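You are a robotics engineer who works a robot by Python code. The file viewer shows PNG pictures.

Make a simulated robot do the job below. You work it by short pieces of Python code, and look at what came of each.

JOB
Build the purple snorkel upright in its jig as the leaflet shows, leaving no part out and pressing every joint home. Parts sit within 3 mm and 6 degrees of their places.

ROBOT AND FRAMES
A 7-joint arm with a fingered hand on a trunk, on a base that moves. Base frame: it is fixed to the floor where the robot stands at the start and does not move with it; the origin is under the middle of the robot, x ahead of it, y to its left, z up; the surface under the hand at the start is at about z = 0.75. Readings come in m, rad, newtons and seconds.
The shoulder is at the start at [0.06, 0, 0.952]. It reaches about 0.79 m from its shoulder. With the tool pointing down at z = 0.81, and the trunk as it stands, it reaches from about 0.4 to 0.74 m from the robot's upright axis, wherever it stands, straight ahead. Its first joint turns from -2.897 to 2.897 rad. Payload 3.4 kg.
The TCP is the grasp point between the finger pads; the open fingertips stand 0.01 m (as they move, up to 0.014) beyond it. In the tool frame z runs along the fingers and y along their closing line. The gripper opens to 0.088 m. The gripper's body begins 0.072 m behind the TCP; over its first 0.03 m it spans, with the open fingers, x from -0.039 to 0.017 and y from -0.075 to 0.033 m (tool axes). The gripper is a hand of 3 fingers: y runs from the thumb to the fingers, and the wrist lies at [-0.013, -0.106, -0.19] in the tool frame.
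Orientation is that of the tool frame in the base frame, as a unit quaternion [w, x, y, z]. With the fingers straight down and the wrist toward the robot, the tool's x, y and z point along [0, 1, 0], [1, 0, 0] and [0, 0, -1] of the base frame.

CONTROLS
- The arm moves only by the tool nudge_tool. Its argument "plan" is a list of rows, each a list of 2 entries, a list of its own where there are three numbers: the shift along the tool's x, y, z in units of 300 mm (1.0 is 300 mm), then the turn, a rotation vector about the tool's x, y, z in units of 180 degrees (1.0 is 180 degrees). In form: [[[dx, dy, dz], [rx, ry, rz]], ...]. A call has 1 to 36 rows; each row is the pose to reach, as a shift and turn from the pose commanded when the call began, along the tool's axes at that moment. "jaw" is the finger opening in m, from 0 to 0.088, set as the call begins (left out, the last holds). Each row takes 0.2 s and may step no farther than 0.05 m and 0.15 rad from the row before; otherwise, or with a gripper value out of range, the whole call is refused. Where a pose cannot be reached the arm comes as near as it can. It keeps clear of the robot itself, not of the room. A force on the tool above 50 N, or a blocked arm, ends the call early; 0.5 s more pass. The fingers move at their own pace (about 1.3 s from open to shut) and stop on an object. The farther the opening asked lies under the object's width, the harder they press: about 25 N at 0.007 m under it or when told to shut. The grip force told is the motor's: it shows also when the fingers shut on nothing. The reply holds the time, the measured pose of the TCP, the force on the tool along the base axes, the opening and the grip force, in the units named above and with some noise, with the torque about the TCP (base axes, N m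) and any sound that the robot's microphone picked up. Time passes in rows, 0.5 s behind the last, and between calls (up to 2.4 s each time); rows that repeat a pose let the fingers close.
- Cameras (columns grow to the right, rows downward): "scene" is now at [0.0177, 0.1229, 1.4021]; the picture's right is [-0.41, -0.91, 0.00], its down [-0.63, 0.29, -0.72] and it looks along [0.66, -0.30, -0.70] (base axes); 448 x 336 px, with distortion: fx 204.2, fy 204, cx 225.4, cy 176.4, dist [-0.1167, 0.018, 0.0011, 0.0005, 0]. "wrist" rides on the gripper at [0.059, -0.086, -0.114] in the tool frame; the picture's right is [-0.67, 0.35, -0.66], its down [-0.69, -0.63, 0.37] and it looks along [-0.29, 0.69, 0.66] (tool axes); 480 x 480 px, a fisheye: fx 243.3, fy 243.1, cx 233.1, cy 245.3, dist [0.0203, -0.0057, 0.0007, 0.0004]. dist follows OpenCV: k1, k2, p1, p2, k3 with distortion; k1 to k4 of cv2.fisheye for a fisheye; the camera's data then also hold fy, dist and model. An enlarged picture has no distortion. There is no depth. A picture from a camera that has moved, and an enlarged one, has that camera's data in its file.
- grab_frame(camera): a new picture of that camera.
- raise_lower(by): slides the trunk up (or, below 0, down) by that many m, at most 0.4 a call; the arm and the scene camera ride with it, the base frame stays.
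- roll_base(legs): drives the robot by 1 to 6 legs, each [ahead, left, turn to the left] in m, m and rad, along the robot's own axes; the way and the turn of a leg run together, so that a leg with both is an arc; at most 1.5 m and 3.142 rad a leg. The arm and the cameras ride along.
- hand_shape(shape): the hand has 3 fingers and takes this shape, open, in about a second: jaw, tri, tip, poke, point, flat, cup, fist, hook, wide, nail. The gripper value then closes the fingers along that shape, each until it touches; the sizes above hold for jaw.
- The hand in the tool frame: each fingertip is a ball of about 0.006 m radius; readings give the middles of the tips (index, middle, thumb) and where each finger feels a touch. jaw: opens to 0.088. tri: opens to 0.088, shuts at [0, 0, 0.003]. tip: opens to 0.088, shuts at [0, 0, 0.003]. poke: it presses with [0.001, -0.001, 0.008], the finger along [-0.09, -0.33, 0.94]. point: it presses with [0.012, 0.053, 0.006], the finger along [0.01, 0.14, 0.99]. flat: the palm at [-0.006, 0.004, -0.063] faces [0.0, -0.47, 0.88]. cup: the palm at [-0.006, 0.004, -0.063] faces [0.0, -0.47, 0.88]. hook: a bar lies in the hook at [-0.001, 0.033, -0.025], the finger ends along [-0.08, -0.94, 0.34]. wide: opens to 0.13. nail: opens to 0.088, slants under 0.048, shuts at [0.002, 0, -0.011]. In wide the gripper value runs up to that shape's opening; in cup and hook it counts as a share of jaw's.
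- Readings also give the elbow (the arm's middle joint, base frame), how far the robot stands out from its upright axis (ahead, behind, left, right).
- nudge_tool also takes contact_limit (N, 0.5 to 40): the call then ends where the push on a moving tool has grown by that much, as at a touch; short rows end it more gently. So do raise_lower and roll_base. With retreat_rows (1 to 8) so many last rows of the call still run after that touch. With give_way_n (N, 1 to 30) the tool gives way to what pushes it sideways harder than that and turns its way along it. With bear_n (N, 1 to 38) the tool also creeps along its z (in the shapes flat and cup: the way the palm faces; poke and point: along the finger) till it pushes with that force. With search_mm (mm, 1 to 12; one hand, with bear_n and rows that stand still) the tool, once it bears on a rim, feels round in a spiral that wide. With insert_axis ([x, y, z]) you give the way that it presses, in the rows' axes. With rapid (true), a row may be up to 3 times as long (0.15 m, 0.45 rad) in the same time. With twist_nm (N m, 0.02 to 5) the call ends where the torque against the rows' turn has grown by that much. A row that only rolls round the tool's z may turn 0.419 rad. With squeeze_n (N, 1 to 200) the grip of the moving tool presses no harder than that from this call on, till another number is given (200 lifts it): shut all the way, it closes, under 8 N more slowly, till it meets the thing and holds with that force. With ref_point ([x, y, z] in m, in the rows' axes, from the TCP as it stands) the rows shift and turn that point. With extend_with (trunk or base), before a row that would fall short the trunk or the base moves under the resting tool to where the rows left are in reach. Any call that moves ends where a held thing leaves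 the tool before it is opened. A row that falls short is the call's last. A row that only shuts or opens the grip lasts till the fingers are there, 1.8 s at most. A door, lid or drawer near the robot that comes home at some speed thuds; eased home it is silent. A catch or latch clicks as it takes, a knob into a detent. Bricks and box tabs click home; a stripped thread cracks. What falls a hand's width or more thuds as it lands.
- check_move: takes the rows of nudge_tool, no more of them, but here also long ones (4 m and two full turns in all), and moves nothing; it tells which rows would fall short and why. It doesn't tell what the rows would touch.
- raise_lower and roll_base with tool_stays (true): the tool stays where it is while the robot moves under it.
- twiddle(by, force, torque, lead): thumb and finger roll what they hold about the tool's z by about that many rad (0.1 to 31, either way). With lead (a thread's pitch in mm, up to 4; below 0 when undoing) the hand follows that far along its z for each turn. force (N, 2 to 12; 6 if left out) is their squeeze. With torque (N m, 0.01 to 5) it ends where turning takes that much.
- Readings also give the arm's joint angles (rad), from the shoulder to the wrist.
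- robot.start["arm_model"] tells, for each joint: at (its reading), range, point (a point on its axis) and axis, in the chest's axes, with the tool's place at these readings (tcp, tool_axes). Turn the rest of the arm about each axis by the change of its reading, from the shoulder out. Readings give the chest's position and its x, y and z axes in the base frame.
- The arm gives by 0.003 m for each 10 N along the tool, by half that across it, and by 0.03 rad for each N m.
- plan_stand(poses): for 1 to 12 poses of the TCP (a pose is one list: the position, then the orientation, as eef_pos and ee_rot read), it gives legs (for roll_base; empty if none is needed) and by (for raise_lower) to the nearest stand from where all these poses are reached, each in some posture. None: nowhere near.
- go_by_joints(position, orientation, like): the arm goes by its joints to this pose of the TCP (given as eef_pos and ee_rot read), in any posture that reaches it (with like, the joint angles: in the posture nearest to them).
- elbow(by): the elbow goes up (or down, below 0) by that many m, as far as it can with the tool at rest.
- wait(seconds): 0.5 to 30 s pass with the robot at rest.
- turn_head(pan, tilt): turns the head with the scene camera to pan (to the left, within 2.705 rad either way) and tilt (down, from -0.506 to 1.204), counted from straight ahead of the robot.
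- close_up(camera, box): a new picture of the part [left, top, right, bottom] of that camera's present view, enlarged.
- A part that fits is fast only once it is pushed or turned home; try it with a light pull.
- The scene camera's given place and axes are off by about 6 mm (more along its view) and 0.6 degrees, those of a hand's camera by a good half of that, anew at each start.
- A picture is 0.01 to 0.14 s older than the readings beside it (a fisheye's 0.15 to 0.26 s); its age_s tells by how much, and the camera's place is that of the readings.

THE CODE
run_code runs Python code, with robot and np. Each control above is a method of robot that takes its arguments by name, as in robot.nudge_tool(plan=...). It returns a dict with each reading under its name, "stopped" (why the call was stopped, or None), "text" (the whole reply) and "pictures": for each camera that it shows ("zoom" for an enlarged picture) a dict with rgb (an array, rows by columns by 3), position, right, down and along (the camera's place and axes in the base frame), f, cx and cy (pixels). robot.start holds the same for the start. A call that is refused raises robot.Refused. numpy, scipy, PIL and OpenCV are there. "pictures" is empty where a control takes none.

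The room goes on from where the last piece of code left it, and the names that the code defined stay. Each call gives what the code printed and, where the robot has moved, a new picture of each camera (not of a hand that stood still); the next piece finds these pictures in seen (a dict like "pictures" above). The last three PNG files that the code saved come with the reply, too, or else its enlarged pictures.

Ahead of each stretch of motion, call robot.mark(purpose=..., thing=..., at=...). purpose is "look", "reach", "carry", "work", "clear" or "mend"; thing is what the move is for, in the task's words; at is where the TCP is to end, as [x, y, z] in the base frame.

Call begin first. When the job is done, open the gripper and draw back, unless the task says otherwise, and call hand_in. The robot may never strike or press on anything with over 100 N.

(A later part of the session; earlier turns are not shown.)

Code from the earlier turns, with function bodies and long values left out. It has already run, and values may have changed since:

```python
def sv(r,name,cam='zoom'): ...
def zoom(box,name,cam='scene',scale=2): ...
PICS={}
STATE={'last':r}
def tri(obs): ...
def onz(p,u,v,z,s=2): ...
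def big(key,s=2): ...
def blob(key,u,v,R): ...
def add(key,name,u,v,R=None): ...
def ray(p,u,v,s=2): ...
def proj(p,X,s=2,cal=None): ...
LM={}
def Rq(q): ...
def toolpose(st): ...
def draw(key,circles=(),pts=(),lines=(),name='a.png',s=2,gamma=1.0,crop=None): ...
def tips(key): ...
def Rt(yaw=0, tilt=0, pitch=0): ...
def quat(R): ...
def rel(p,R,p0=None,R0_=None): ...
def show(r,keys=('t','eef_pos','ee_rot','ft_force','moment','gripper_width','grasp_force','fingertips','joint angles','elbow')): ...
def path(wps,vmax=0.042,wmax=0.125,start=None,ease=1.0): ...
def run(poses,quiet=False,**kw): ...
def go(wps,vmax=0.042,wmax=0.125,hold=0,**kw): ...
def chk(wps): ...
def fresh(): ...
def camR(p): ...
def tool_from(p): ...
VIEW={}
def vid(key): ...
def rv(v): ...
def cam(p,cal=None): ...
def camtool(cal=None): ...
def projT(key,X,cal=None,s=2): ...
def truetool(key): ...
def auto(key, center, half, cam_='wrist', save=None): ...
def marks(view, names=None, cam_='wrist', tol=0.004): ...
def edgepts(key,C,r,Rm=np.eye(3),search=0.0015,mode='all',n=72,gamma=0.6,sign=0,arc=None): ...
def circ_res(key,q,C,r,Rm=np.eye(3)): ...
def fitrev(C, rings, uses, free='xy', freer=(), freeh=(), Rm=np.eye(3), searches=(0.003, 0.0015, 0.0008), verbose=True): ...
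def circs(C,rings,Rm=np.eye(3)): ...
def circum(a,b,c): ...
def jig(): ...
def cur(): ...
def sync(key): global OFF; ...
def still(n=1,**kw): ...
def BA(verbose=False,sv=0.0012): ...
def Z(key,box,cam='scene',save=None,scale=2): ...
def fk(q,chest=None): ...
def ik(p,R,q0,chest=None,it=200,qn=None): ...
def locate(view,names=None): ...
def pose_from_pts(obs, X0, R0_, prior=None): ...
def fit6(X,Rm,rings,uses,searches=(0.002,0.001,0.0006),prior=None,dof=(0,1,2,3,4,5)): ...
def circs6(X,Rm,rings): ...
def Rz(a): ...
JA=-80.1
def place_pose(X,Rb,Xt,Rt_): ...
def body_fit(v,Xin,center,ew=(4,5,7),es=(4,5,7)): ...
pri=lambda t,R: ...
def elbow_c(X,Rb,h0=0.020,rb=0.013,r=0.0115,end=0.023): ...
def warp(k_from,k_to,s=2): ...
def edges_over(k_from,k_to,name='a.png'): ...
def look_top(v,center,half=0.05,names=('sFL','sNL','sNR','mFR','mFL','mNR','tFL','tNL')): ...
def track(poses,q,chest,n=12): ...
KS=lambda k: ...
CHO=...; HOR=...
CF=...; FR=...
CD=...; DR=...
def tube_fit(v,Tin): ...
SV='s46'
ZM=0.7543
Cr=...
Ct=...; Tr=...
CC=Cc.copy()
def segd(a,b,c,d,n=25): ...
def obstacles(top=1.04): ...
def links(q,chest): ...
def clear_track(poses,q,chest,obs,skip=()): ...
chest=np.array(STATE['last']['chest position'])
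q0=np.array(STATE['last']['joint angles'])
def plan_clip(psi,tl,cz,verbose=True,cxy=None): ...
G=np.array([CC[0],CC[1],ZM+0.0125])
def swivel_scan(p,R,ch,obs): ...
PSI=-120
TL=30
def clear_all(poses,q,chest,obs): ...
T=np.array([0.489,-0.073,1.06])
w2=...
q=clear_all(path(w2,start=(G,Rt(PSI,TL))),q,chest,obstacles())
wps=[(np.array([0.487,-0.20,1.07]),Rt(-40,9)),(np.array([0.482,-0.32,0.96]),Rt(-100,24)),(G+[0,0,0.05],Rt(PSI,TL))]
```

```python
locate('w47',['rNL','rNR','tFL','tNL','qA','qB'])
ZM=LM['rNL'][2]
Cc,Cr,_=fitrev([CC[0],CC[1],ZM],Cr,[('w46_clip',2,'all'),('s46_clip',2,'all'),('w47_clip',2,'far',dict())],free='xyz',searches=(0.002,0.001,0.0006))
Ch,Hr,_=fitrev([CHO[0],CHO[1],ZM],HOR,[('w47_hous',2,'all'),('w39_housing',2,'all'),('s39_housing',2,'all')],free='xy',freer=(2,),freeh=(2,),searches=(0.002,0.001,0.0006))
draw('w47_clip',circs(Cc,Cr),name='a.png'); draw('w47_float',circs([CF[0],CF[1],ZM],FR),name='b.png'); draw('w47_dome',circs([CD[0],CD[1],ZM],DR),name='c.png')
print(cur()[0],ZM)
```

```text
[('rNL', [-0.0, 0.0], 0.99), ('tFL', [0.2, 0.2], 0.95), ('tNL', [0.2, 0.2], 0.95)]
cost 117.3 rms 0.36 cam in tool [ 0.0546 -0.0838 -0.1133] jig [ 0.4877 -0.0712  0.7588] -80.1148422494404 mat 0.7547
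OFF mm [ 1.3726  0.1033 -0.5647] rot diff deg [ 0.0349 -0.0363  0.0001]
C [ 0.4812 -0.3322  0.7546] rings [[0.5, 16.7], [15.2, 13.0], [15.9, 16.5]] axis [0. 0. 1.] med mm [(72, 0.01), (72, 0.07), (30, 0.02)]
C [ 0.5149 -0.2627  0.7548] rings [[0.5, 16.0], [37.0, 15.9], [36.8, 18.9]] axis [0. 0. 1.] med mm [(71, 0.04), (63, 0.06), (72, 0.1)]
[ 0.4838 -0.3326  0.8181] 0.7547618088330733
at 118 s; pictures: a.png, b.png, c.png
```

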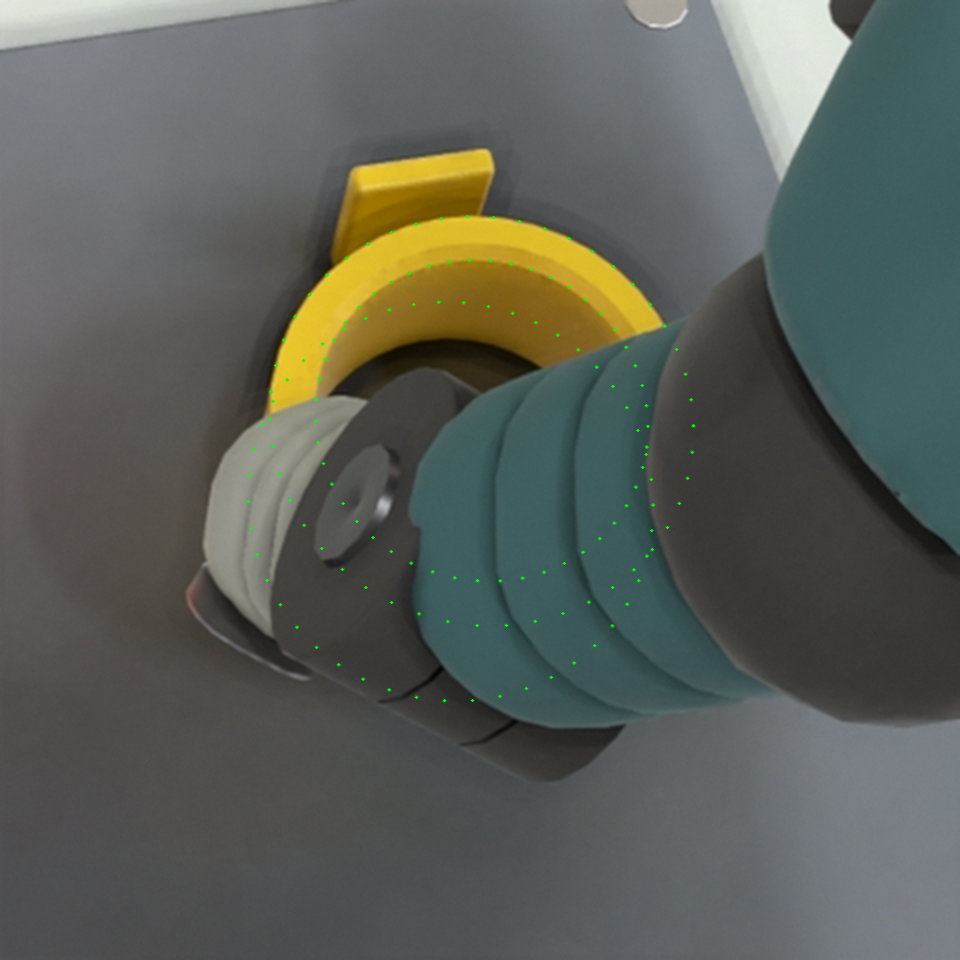

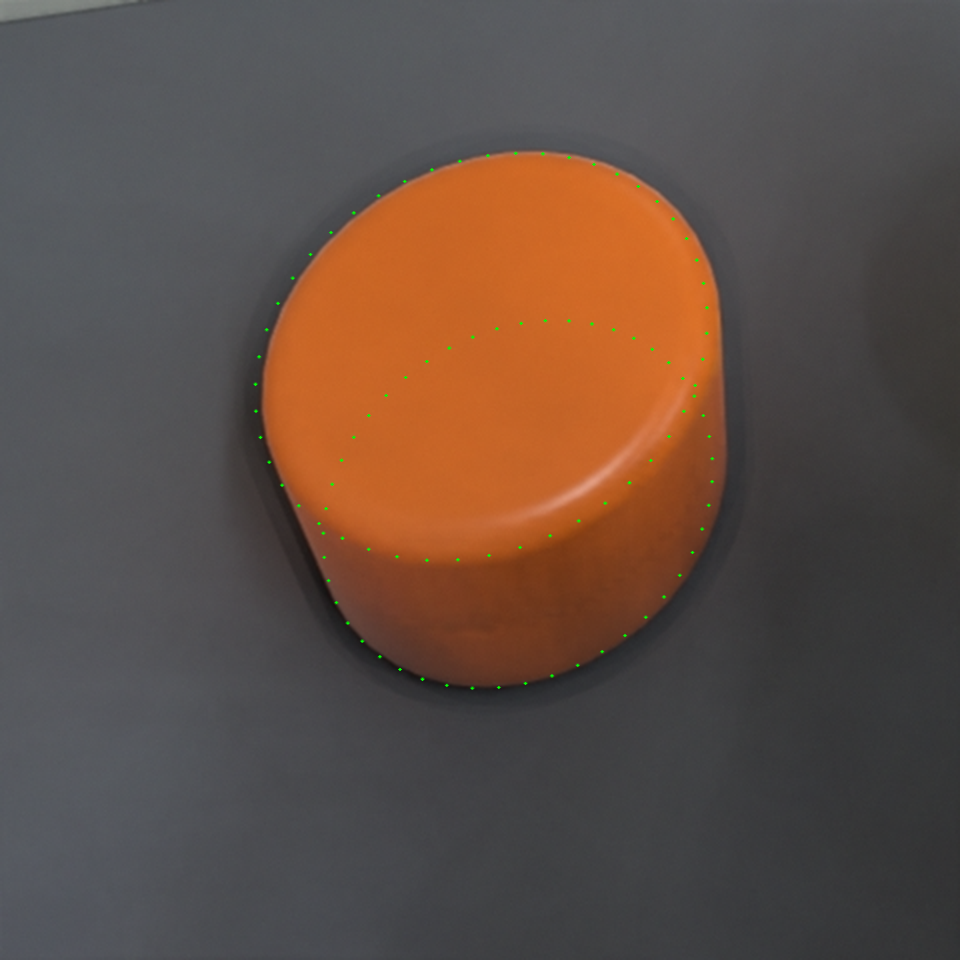

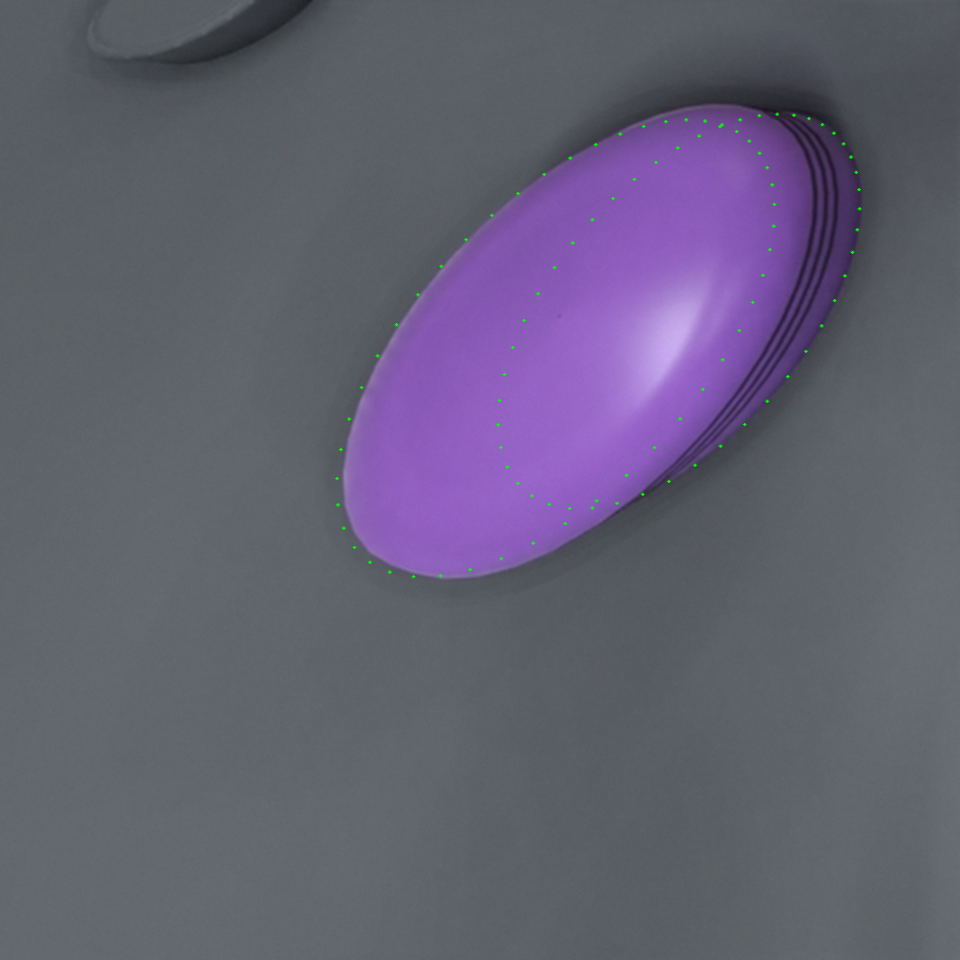

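```python
CC=Cc.copy(); CHO=Ch.copy(); HOR=Hr
PC=np.array([0.0005,-0.001,0.003])
p,R=cur(); Gt=CC*[1,1,0]+[0,0,ZM+0.0108]-Rt(PSI,TL)@PC
print(Gt,p-Gt)
r=robot.raise_lower(by=float(Gt[2]-p[2]),contact_limit=5); STATE['last']=r; show(r)
locate('w48',['rNL','rNR','tFL','tNL','qA','qB'])
auto('w48_clip',CC+[0,0,0.01],0.04)
print(cur()[0]-Gt)
draw('w48_clip',circs(CC,Cr),name='a.png')
```

```text
[ 0.479  -0.3321  0.7679] [ 0.0048 -0.0005  0.0502]
t: 122.2
eef_pos: [0.4826, -0.3325, 0.7686]
ee_rot: [0.066, 0.933, -0.25, 0.25]
ft_force: [0.0, 0.2, 0.5]
moment: [0.03, 0.0, -0.04]
gripper_width: 0.0496
grasp_force: 0.0
fingertips: [[0.0003, 0.0299, 0.004], [-0.0075, -0.0033, -0.0398], [0.0005, -0.0323, 0.0017]]
joint angles: [0.539, 0.241, 0.454, 2.124, -1.138, 1.035, 2.916]
elbow: [0.1973, -0.184, 1.1159]
[('rNL', [-2.1, -0.2], 0.99), ('tFL', [-0.9, -1.4], 0.91), ('tNL', [-1.5, -1.5], 0.9)]
cost 118.8 rms 0.36 cam in tool [ 0.0547 -0.0841 -0.1135] jig [ 0.4874 -0.0712  0.759 ] -80.10869286823096 mat 0.755
OFF mm [ 1.0175  0.2701 -0.8031] rot diff deg [ 0.0052 -0.0246  0.0541]
[ 0.0046 -0.0001 -0.0001]
at 122 s; pictures: scene, wrist, a.png
```

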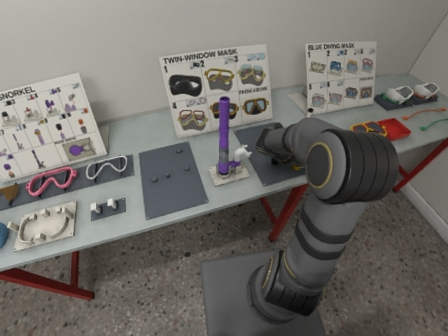

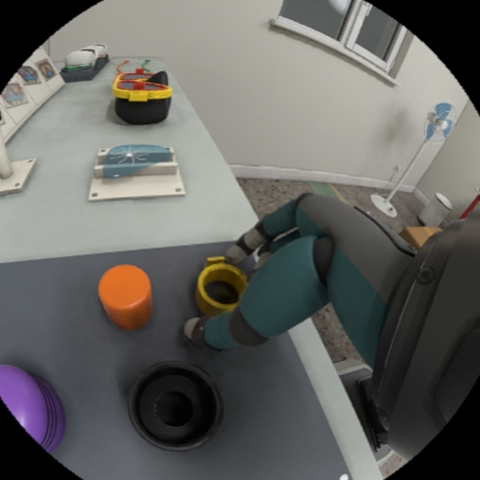

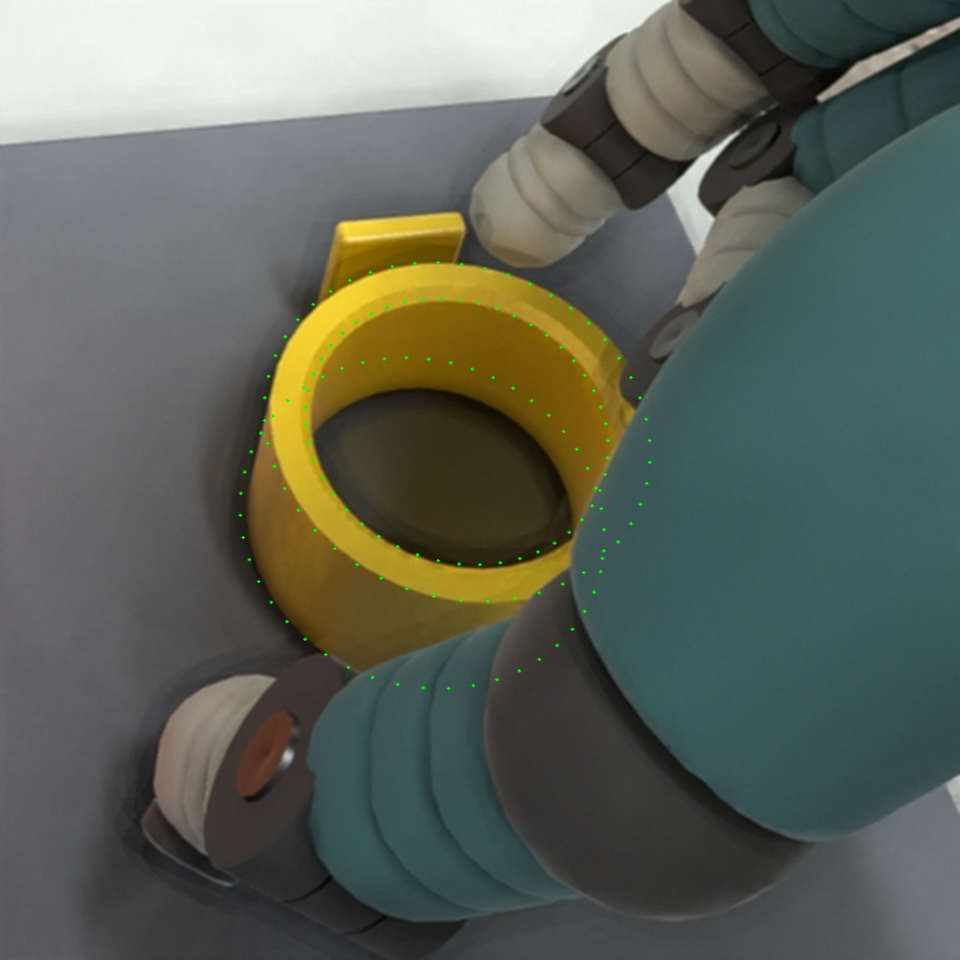

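```python
ZM=LM['rNL'][2]
Cc,Cr,_=fitrev([CC[0],CC[1],ZM],Cr,[('w46_clip',2,'all'),('s46_clip',2,'all'),('w47_clip',2,'far'),('w48_clip',2,'all')],free='xyz',searches=(0.0015,0.001,0.0006))
pt,Rtt=truetool('w48_clip'); st=STATE['last']
print('clip centre at tip height in tool',Rtt.T@(Cc+[0,0,0.0108]-pt))
draw('w48_clip',circs(Cc,Cr),pts=[(pt+Rtt@np.array(t),0.006) for t in st['fingertips']],name='a.png')
```

```text
C [ 0.4809 -0.3321  0.7549] rings [[0.5, 16.7], [15.2, 13.0], [15.9, 16.5]] axis [0. 0. 1.] med mm [(72, 0.01), (72, 0.01), (30, 0.05), (58, 0.1)]
clip centre at tip height in tool [-0.0032  0.0013  0.0006]
at 122 s; pictures: a.png
```

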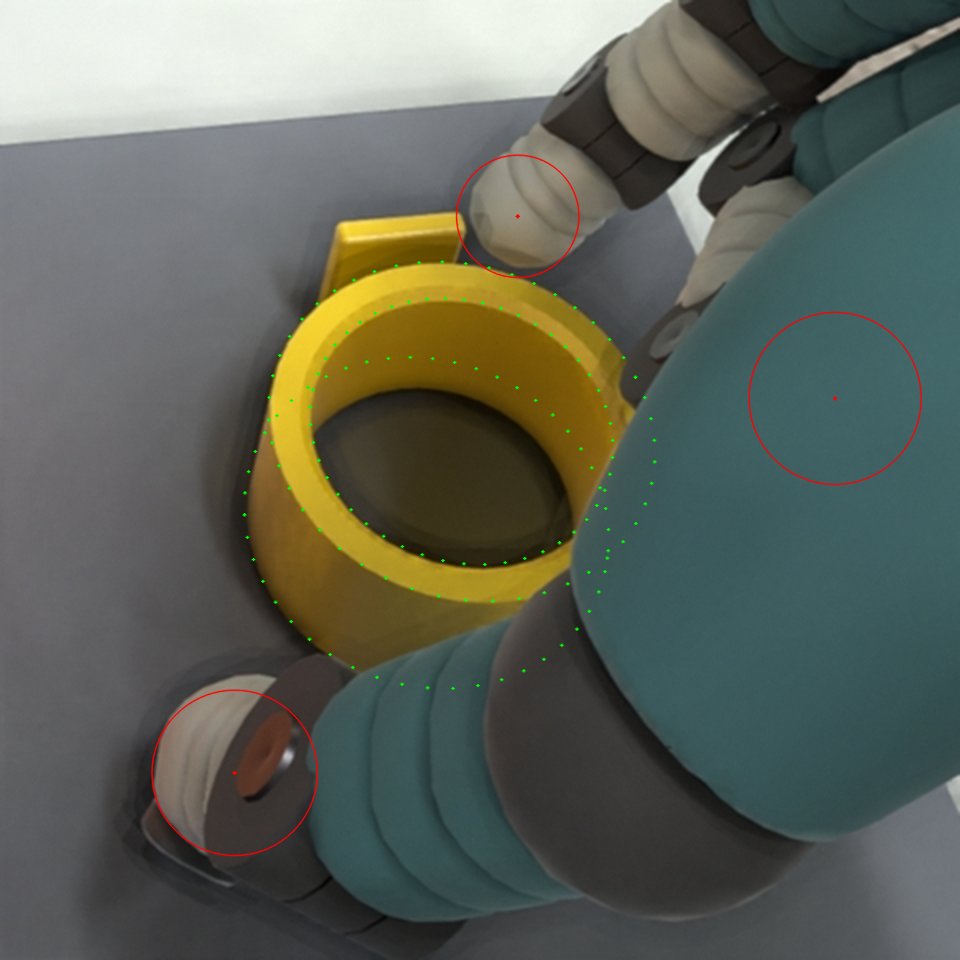

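```python
CC=Cc.copy(); p,R=cur()
Gt=CC+[0,0,0.0108]-R@PC+[0.0003,0,0]; print(Gt-p)
r=run([(Gt,R)]*5,jaw=0,squeeze_n=12)
locate('w49',['rNL','rNR','tFL','tNL','qA','qB'])
auto('w49_clip',CC+[0,0,0.01],0.04)
draw('w49_clip',circs(CC,Cr),name='a.png')
```

```text
[-0.0046  0.0002  0.0002]
t: 124.4
eef_pos: [0.4772, -0.3331, 0.7688]
ee_rot: [0.066, 0.933, -0.25, 0.25]
ft_force: [-0.4, 0.0, -0.5]
mean force: [-0.16, -0.04, 0.07]
moment: [-0.01, 0.0, 0.04]
gripper_width: 0.0269
grasp_force: 11.6
fingertips: [[0.0003, 0.0174, 0.0031], [-0.0073, -0.0026, -0.0479], [0.0007, -0.0212, 0.0017]]
touch: [[0.0012, 0.0148, 0.0025], -, [-0.0014, -0.0166, 0.0024]]
joint angles: [0.543, 0.222, 0.452, 2.147, -1.133, 1.028, 2.916]
elbow: [0.1946, -0.1821, 1.1186]
joints allow a turn about the tool's z of: [2.269, -1.047]
rows 5 err mm [-0.7622 -0.8228 -0.0147] deg [0. 0. 0.]
[('rNL', [-1.0, -0.8], 0.99), ('tFL', [-1.4, -0.9], 0.93), ('tNL', [-1.5, -0.6], 0.92)]
cost 120.2 rms 0.36 cam in tool [ 0.0548 -0.0843 -0.1136] jig [ 0.4872 -0.0711  0.7591] -80.11772332209053 mat 0.7551
OFF mm [0.9527 0.5908 0.1463] rot diff deg [ 0.0395 -0.1226  0.0283]
at 124 s; pictures: scene, wrist, a.png
```

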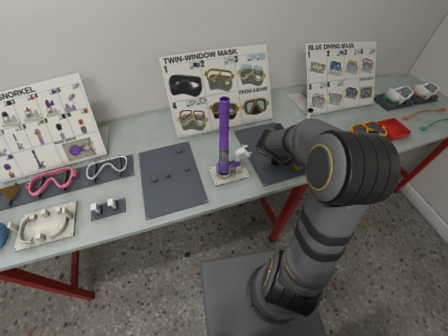

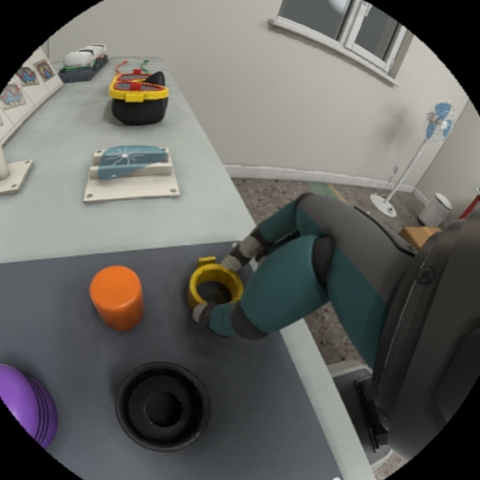

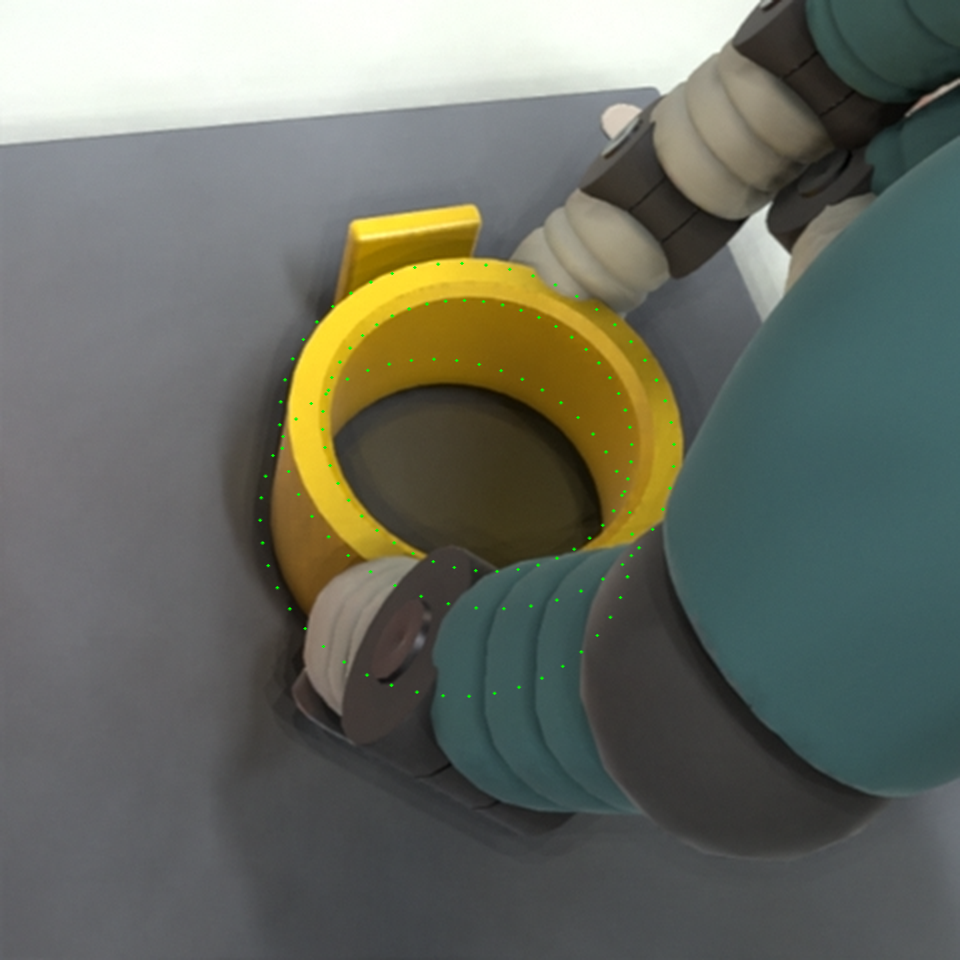

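```python
Ck,_,Rk=fitrev(CC,Cr,[('w49_clip',2,'all'),('w49_clip',0,'near')],free='xy',searches=(0.0015,0.001,0.0006))
A=onz(PICS['w49_clip'],352,222,Ck[2]+0.0143); B=onz(PICS['w49_clip'],475,205,Ck[2]+0.0143); M=(A+B)/2-Ck
print(A,B,np.degrees(np.arctan2(M[1],M[0])),np.degrees(np.arctan2(*(A-B)[1::-1]))-90)
pt,Rtt=truetool('w49_clip'); CLIP_T=Rtt.T@(Ck-pt); CLIP_R=Rtt.T@Rz(np.degrees(np.arctan2(M[1],M[0]))); print(CLIP_T)
def ik_up(p,R,ch,qi):
    # natural (highest) elbow
    best=None
    for d in np.linspace(-1.2,1.2,9):
        q,e,s=ik(p,R,np.array(qi)+[d,0,d,0,0,0,0],ch)
        if e<1e-3 and (best is None or abs(q[2])<abs(best[0][2])): best=(q,s)
    return best
for cz in (0.87,0.92,0.97,1.02):
    ch=chest.copy(); ch[2]=cz; print('chest',cz)
    for nm,p_,R_,qi in [('clip hi',[0.489,-0.073,1.065],Rt(62,30),[0,0.2,0,1.2,0,1.5,-0.7]),('clip lo',[0.489,-0.073,0.965],Rt(62,30),[0,0.2,0,1.2,0,1.5,-0.7]),
        ('hous0',[0.515,-0.263,0.785],Rt(0,0),[0.3,0.4,0,2,0,0.4,0]),('hous-45',[0.515,-0.263,0.785],Rt(-45,0),[0.3,0.4,0,2,-0.8,0.6,1.2]),('top',[0.489,-0.073,1.11],Rt(0,0),[0,0,0,1.5,0,1.2,0])]:
        b=ik_up(np.array(p_),R_,ch,qi); print('  ',nm,None if b is None else (b[0].round(2),round(b[1],3)))
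```

```text
C [ 0.4801 -0.3327  0.7549] rings [[0.5, 16.7], [15.2, 13.0], [15.9, 16.5]] axis [0. 0. 1.] med mm [(65, 0.09), (17, 0.18)]
[ 0.49   -0.3542  0.7692] [ 0.4785 -0.3565  0.7692] -79.59089056874255 -78.4400582383606
[-0.0055 -0.0008  0.0131]
chest 0.87
   clip hi (array([ 0.22,  0.46,  0.13,  0.78,  0.8 ,  1.96, -0.71]), np.float64(0.053))
   clip lo (array([ 0.21,  0.33,  0.08,  1.3 ,  0.76,  1.7 , -1.01]), np.float64(0.096))
   hous0 (array([ 0.41,  0.07,  0.02,  2.12,  0.62,  0.41, -0.9 ]), np.float64(0.051))
   hous-45 (array([ 0.22,  0.07,  0.08,  2.12, -0.78,  0.55,  1.24]), np.float64(0.067))
   top (array([-0.1 , -0.07,  0.12,  1.18, -0.13,  1.39,  0.2 ]), np.float64(0.082))
chest 0.92
   clip hi (array([ 0.22,  0.36,  0.09,  1.09,  0.78,  1.82, -0.88]), np.float64(0.081))
   clip lo (array([ 0.21,  0.33,  0.07,  1.45,  0.76,  1.59, -1.12]), np.float64(0.106))
   hous0 (array([ 0.51,  0.18,  0.12,  2.17,  0.88,  0.28, -1.2 ]), np.float64(0.036))
   hous-45 (array([ 0.14,  0.18, -0.  ,  2.17, -1.01,  0.44,  1.51]), np.float64(0.053))
   top (array([-0.09, -0.17,  0.12,  1.46, -0.12,  1.21,  0.22]), np.float64(0.1))
chest 0.97
   clip hi (array([ 0.21,  0.33,  0.08,  1.3 ,  0.76,  1.7 , -1.01]), np.float64(0.096))
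   clip lo (array([ 0.21,  0.37,  0.07,  1.56,  0.76,  1.48, -1.22]), np.float64(0.112))
   hous0 (array([ 0.94,  0.38,  0.58,  2.19,  1.06,  0.07, -1.5 ]), np.float64(0.022))
   hous-45 (array([ 0.28,  0.33,  0.14,  2.19, -1.4 ,  0.41,  1.9 ]), np.float64(0.047))
   top (array([-0.08, -0.22,  0.12,  1.68, -0.11,  1.05,  0.23]), np.float64(0.112))
chest 1.02
   clip hi (array([ 0.21,  0.33,  0.07,  1.45,  0.76,  1.59, -1.12]), np.float64(0.106))
   clip lo (array([ 0.21,  0.43,  0.07,  1.64,  0.76,  1.38, -1.32]), np.float64(0.114))
   hous0 (array([ 0.89,  0.55,  0.52,  2.18, -0.34, -0.11, -0.16]), np.float64(0.055))
   hous-45 (array([ 0.17,  0.48,  0.03,  2.18, -1.74,  0.39,  2.28]), np.float64(0.042))
   top (array([-0.38, -0.25, -0.12,  1.87, -0.23,  0.9 ,  0.34]), np.float64(0.106))
at 124 s; pictures: none, as the robot has not moved
```

```python
Ct,Tr,Rm=fitrev(Ct,Tr,[('w46_top',2,'all'),('s46_top',2,'all')],free='xyz',searches=(0.0015,0.001,0.0006)); TTOP=Ct+[0,0,0.1499]
HOOK=JA+180
Rc=Rz(HOOK); Rtar=Rc@CLIP_R.T; ptar=TTOP+[0,0,0.014]-Rtar@CLIP_T
print(TTOP,ptar,Rtar.round(3),np.degrees(np.arctan2(Rtar[1,1],Rtar[0,1])))
robot.mark(purpose='carry',thing='yellow clip',at=(ptar-[0,0,0.1]).round(4).tolist())
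r=robot.raise_lower(by=0.055); STATE['last']=r; show(r)
PS2=np.degrees(np.arctan2(Rtar[1,1],Rtar[0,1]))
w2=[(np.array([0.478,-0.328,0.93]),Rt(PSI+35,TL)),(np.array([0.48,-0.25,1.06]),Rt(PSI+110,TL)),(ptar+[0,-0.02,0.018],Rt(PS2-12,TL)),(ptar,Rtar)]
chk(w2)
q=clear_all(path(w2),np.array(r['joint angles']),np.array(r['chest position']),obstacles())
print([ (np.round(p-TTOP+R@CLIP_T,3)).tolist() for p,R in path(w2)[-10:]])
```

```text
C [ 0.4879 -0.0728  0.8912] rings [[59.9, 14.6], [64.2, 14.9], [149.9, 10.3], [149.9, 10.2]] axis [0. 0. 1.] med mm [(72, 0.04), (72, 0.07)]
[ 0.4879 -0.0728  1.0411] [ 0.4899 -0.073   1.0692] [[-0.745  0.507 -0.433]
 [ 0.44   0.862  0.251]
 [ 0.501 -0.004 -0.866]] 59.54732248260392
t: 125.8
eef_pos: [0.4786, -0.3328, 0.8222]
ee_rot: [0.066, 0.933, -0.25, 0.25]
ft_force: [-0.1, -0.1, 0.4]
moment: [-0.04, -0.02, -0.01]
gripper_width: 0.0269
grasp_force: 11.8
fingertips: [[0.0013, 0.0187, 0.0028], [-0.007, -0.0019, -0.049], [0.0007, -0.0212, 0.0017]]
touch: [[0.0002, 0.0151, 0.0026], -, [-0.0009, -0.0171, 0.0021]]
joint angles: [0.545, 0.222, 0.456, 2.145, -1.133, 1.028, 2.916]
elbow: [0.1899, -0.1831, 1.1755]
every row is in reach
fingertips at the last pose, as now bent (base frame): [[0.494, -0.056, 1.068], [0.513, -0.09, 1.109], [0.476, -0.091, 1.068]]
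0 [ 0.56  0.19  0.46  2.16 -1.13  1.    2.87] 0.0 0.11 [ 0.435 -0.189  0.989]
4 [ 0.62 -0.22  0.32  2.25 -0.8   0.59  2.02] 0.0 0.07 [ 0.372 -0.224  1.077]
8 [ 0.23 -0.35 -0.22  2.16 -0.19  0.52  0.91] 0.0 0.073 [ 0.335 -0.272  1.14 ]
12 [-0.18 -0.36 -0.64  1.94  0.21  0.78  0.17] 0.0 0.083 [ 0.332 -0.314  1.191]
16 [-0.48 -0.22 -0.95  1.69  0.52  1.14 -0.34] 0.0 0.063 [ 0.364 -0.337  1.221]
20 [-0.61  0.08 -1.11  1.47  0.87  1.55 -0.69] 0.0 0.052 [ 0.428 -0.301  1.239]
24 [-0.47  0.37 -0.97  1.18  1.13  1.91 -0.9 ] 0.0 0.067 [ 0.504 -0.237  1.244]
26 [-0.44  0.45 -0.92  1.13  1.15  1.98 -1.  ] 0.0 0.069 [ 0.528 -0.218  1.228]
[(('thb', 'tube'), (0.019, 26)), (('idx', 'tube'), (0.021, 26)), (('thb', 'hous'), (0.035, 0)), (('thb', 'float'), (0.045, 0)), (('wrist', 'tube'), (0.057, 0)), (('fore', 'tube'), (0.063, 0)), (('flange', 'tube'), (0.071, 0)), (('hand', 'tube'), (0.071, 26)), (('idx', 'float'), (0.072, 0))]
[[-0.007, -0.152, 0.013], [-0.006, -0.133, 0.017], [-0.005, -0.112, 0.022], [-0.003, -0.089, 0.025], [-0.002, -0.067, 0.028], [-0.001, -0.047, 0.031], [0.0, -0.029, 0.032], [0.0, -0.015, 0.031], [0.0, -0.003, 0.019], [-0.0, -0.0, 0.014]]
at 126 s; pictures: scene, wrist
```

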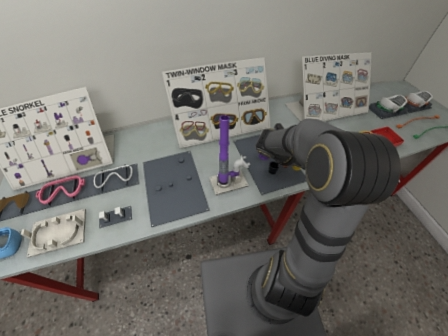

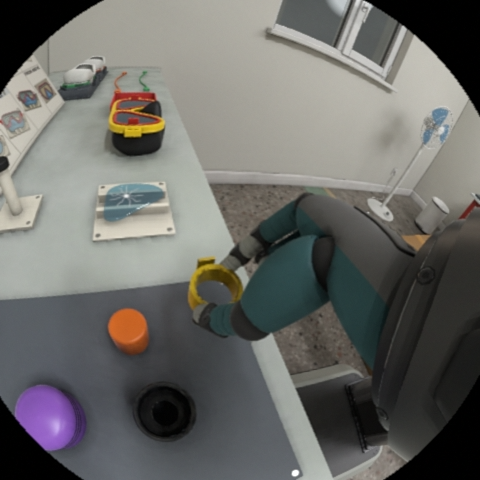

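```python
r=go(w2,hold=2)
look_top('50',TTOP+[0,0,0.012],0.04)
draw('w50_held',circs(Ct,Tr),name='a.png'); draw('s50_held',circs(Ct,Tr),name='b.png')
```

```text
t: 131.7
eef_pos: [0.4876, -0.073, 1.0698]
ee_rot: [-0.251, 0.254, 0.932, 0.065]
ft_force: [-0.4, -0.5, 1.1]
mean force: [0.01, 0.47, -0.2]
moment: [0.01, -0.01, 0.01]
gripper_width: 0.025
grasp_force: 11.7
fingertips: [[0.0008, 0.0185, 0.0043], [-0.007, -0.0019, -0.049], [0.001, -0.0214, 0.0017]]
touch: [[0.0011, 0.015, 0.0044], -, [0.0005, -0.0176, 0.0012]]
joint angles: [-0.424, 0.433, -0.88, 1.14, 1.124, 1.963, -1.0]
elbow: [0.2365, -0.1213, 1.1541]
joints allow a turn about the tool's z of: [1.92, -0.175]
rows 29 err mm [-1.2979  0.5796  0.7354] deg [-0.146   0.0723  0.0609]
[('mNR', [-1.3, -0.4], 0.99)]
cost 120.7 rms 0.36 cam in tool [ 0.0548 -0.0843 -0.1137] jig [ 0.4871 -0.0712  0.7592] -80.1109643699253 mat 0.7552
OFF mm [1.0933 0.3877 0.009 ] rot diff deg [ 0.0414 -0.0052  0.0393]
at 132 s; pictures: scene, wrist, a.png, b.png
```

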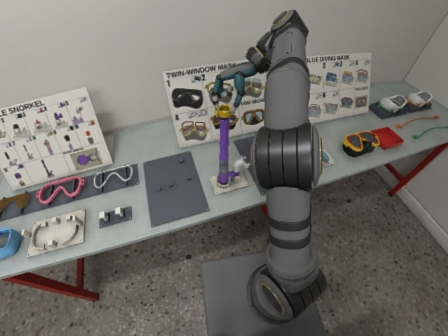

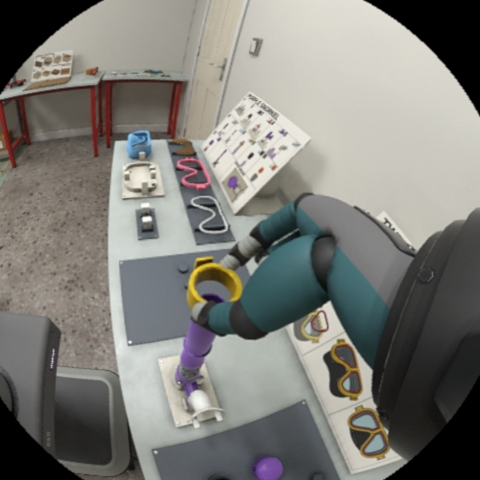

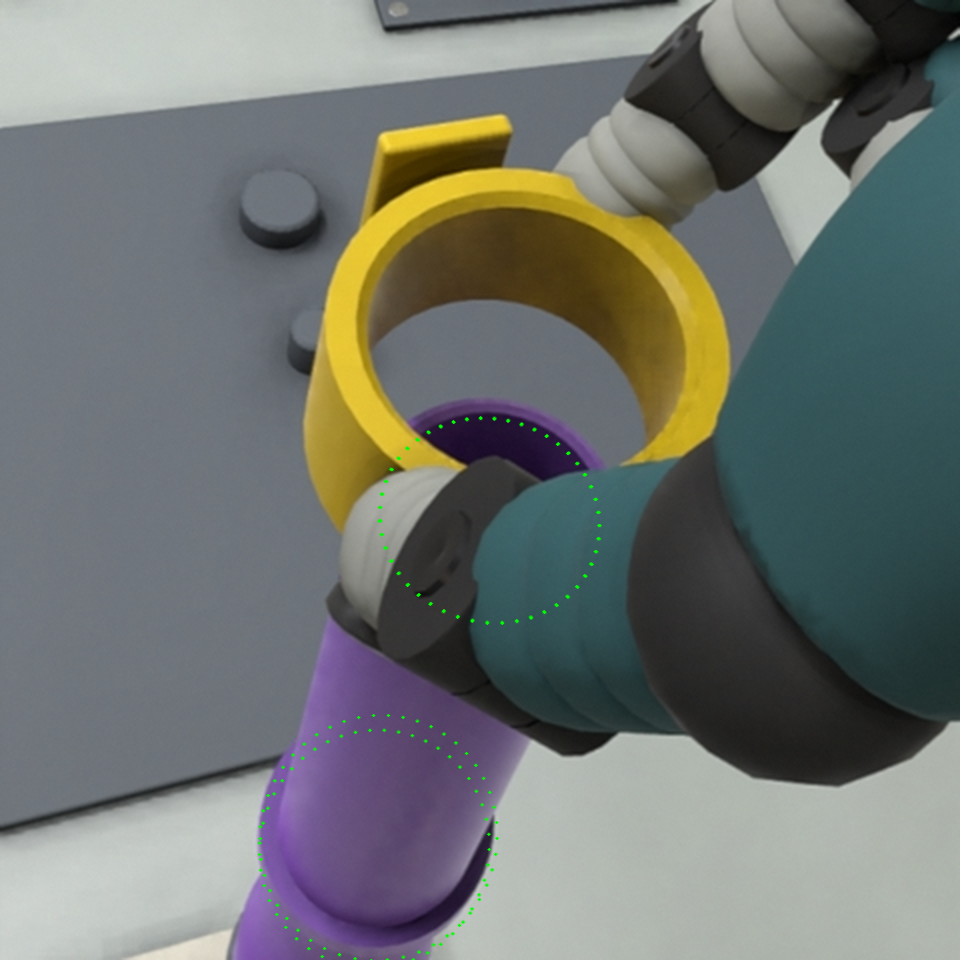

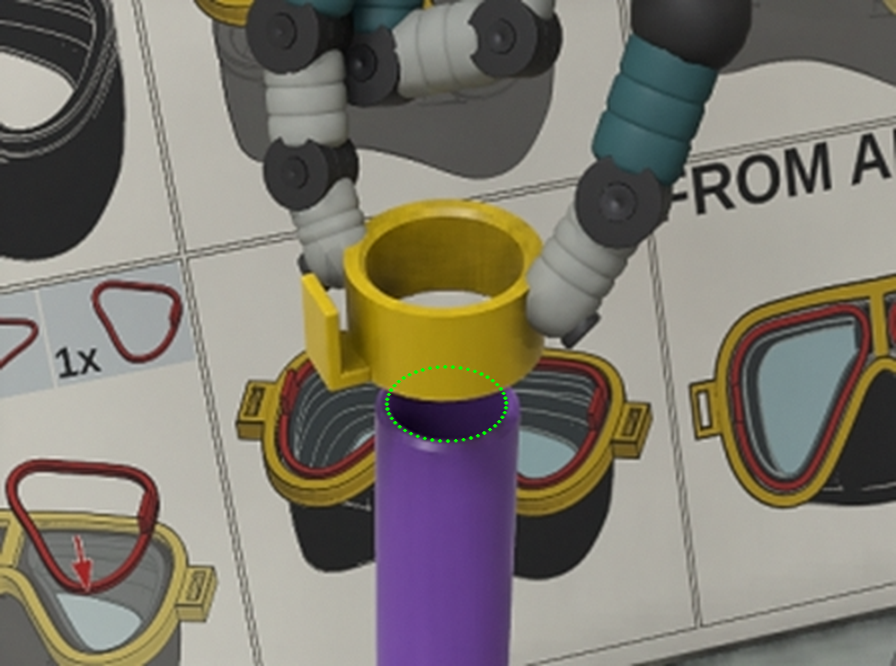

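```python
VIEW.pop('s50',None)
marks('s50',['mFL','mFR','mNL','mNR','sFL','sNL','sNR','sFR','uF','uN','rFL'],cam_='scene'); SV='s50'
locate('w50',['mNR','mNL','sFL','sNL','sNR','sFR','rFL','uN','uF','rNL'])
p,R=truetool('w50_held'); C0=p+R@CLIP_T; R0c=R@CLIP_R
Cr2=[[0.0003,0.0165],[0.0150,0.013],[0.0159,0.0165],[0.001,0.013]]
Ck,_,Rk=fitrev(C0,Cr2,[('w50_held',2,'all'),('s50_held',2,'far'),('s50_held',0,'near'),('w50_held',3,'far'),('s50_held',1,'all')],free='xyzt',searches=(0.002,0.0012,0.0006))
Ct2,_,_=fitrev(Ct,Tr,[('w50_held',2,'far',dict()),('s50_held',2,'near'),('w46_top',2,'all'),('s46_top',2,'all')],free='xyz',searches=(0.0015,0.001,0.0006))
draw('w50_held',circs(Ck,Cr2,Rk)+circs(Ct2,Tr[2:3]),name='a.png'); draw('s50_held',circs(Ck,Cr2,Rk)+circs(Ct2,Tr[2:3]),name='b.png')
```

```text
[('mFL', [0.3, -0.1], 0.89), ('mFR', [-0.0, -0.2], 0.85), ('mNL', [0.1, -0.1], 0.96), ('mNR', [0.2, -0.1], 0.96), ('sFL', [0.2, -0.1], 0.96), ('sNL', [0.2, -0.1], 0.97), ('sNR', [0.2, -0.2], 0.97), ('uF', [-0.0, -0.1], 0.85), ('uN', [0.2, -0.1], 0.92), ('rFL', [0.1, -0.3], 0.9)]
[('mNR', [-0.0, -0.0], 1.0), ('mNL', [-1.1, 0.0], 0.98), ('rFL', [1.4, 1.0], 0.94), ('uN', [-1.0, 1.2], 0.93), ('rNL', [1.1, -0.3], 0.96)]
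cost 129.9 rms 0.36 cam in tool [ 0.0548 -0.0844 -0.1136] jig [ 0.4871 -0.0711  0.7592] -80.09523058358619 mat 0.7551
OFF mm [ 0.785   0.1633 -0.866 ] rot diff deg [ 0.0482  0.016  -0.2118]
C [ 0.4857 -0.0724  1.0552] rings [[0.3, 16.5], [15.0, 13.0], [15.9, 16.5], [1.0, 13.0]] axis [0.011 0.025 1.   ] med mm [(63, 0.08), (34, 0.08), (30, 0.2), (36, 0.01), (72, 0.08)]
C [ 0.4878 -0.0729  0.8912] rings [[59.9, 14.6], [64.2, 14.9], [149.9, 10.3], [149.9, 10.2]] axis [0. 0. 1.] med mm [(27, 0.14), (32, 0.1), (72, 0.04), (72, 0.09)]
at 132 s; pictures: a.png, b.png
```

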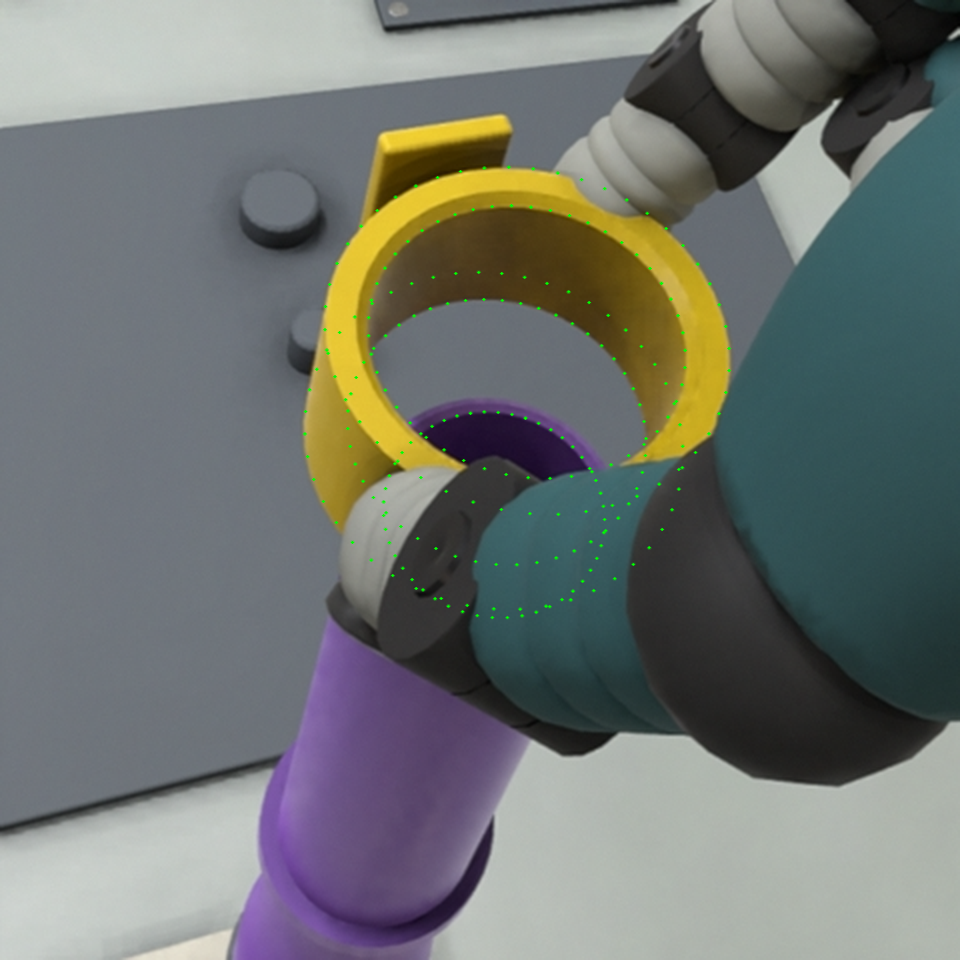

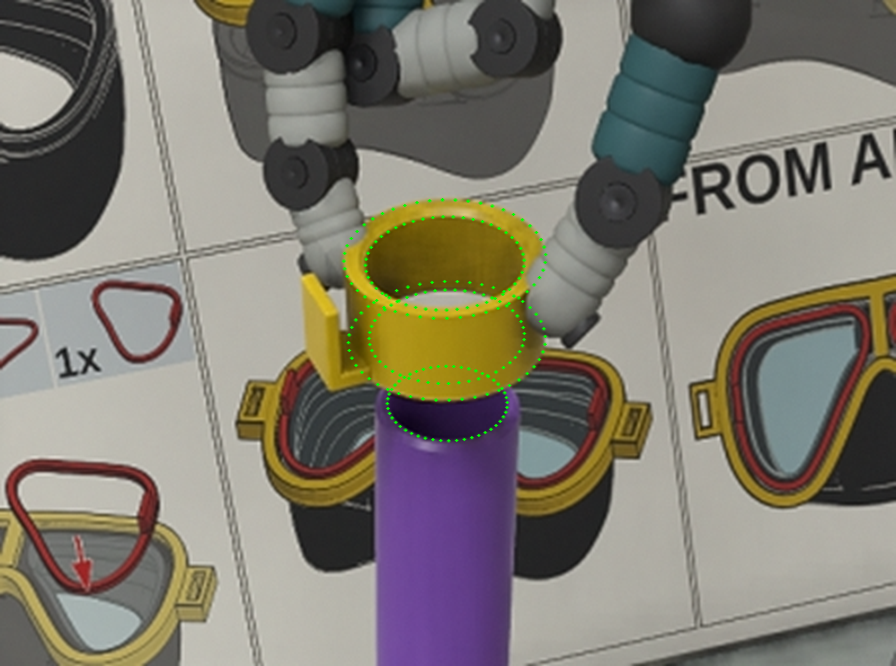

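```python
A=tri([('w50_held',379,135),('s50_held',326,317)]); B=tri([('w50_held',507,115),('s50_held',303,277)]); print(A,B)
A=A[0];B=B[0]; M=Rk.T@((A+B)/2-Ck); d=Rk.T@(A-B)
h1=np.degrees(np.arctan2(M[1],M[0])); h2=np.degrees(np.arctan2(d[1],d[0]))%360-90; print(M,h1,h2,np.linalg.norm(d),HOOK)
# tube lean: rib centre from the two wrist views
auto('w50_rib',[0.4875,-0.072,0.953],0.03); auto('s50_rib',[0.4875,-0.072,0.953],0.04,cam_='scene')
Crib,g,_=fitrev([0.4875,-0.0718,0.8912],[[0.0599,0.0147],[0.0642,0.0147]],[('w50_rib',0,'near'),('w46_top',0,'near'),('s50_rib',0,'near')],free='xyz',searches=(0.0015,0.001,0.0006))
draw('w50_rib',circs(Crib,g),name='a.png'); draw('s50_rib',circs(Crib,g),name='b.png')
```

```text
(array([ 0.4752, -0.0512,  1.0693]), [0.04, 0.04]) (array([ 0.4867, -0.0488,  1.0692]), [0.09, 0.09])
[-0.0049  0.0221  0.0146] 102.53313499944214 101.69471496447878 0.011761883770716903 99.9
C [ 0.4872 -0.0717  0.8917] rings [[59.9, 14.7], [64.2, 14.7]] axis [0. 0. 1.] med mm [(26, 0.18), (15, 0.08), (32, 0.05)]
at 132 s; pictures: a.png, b.png
```

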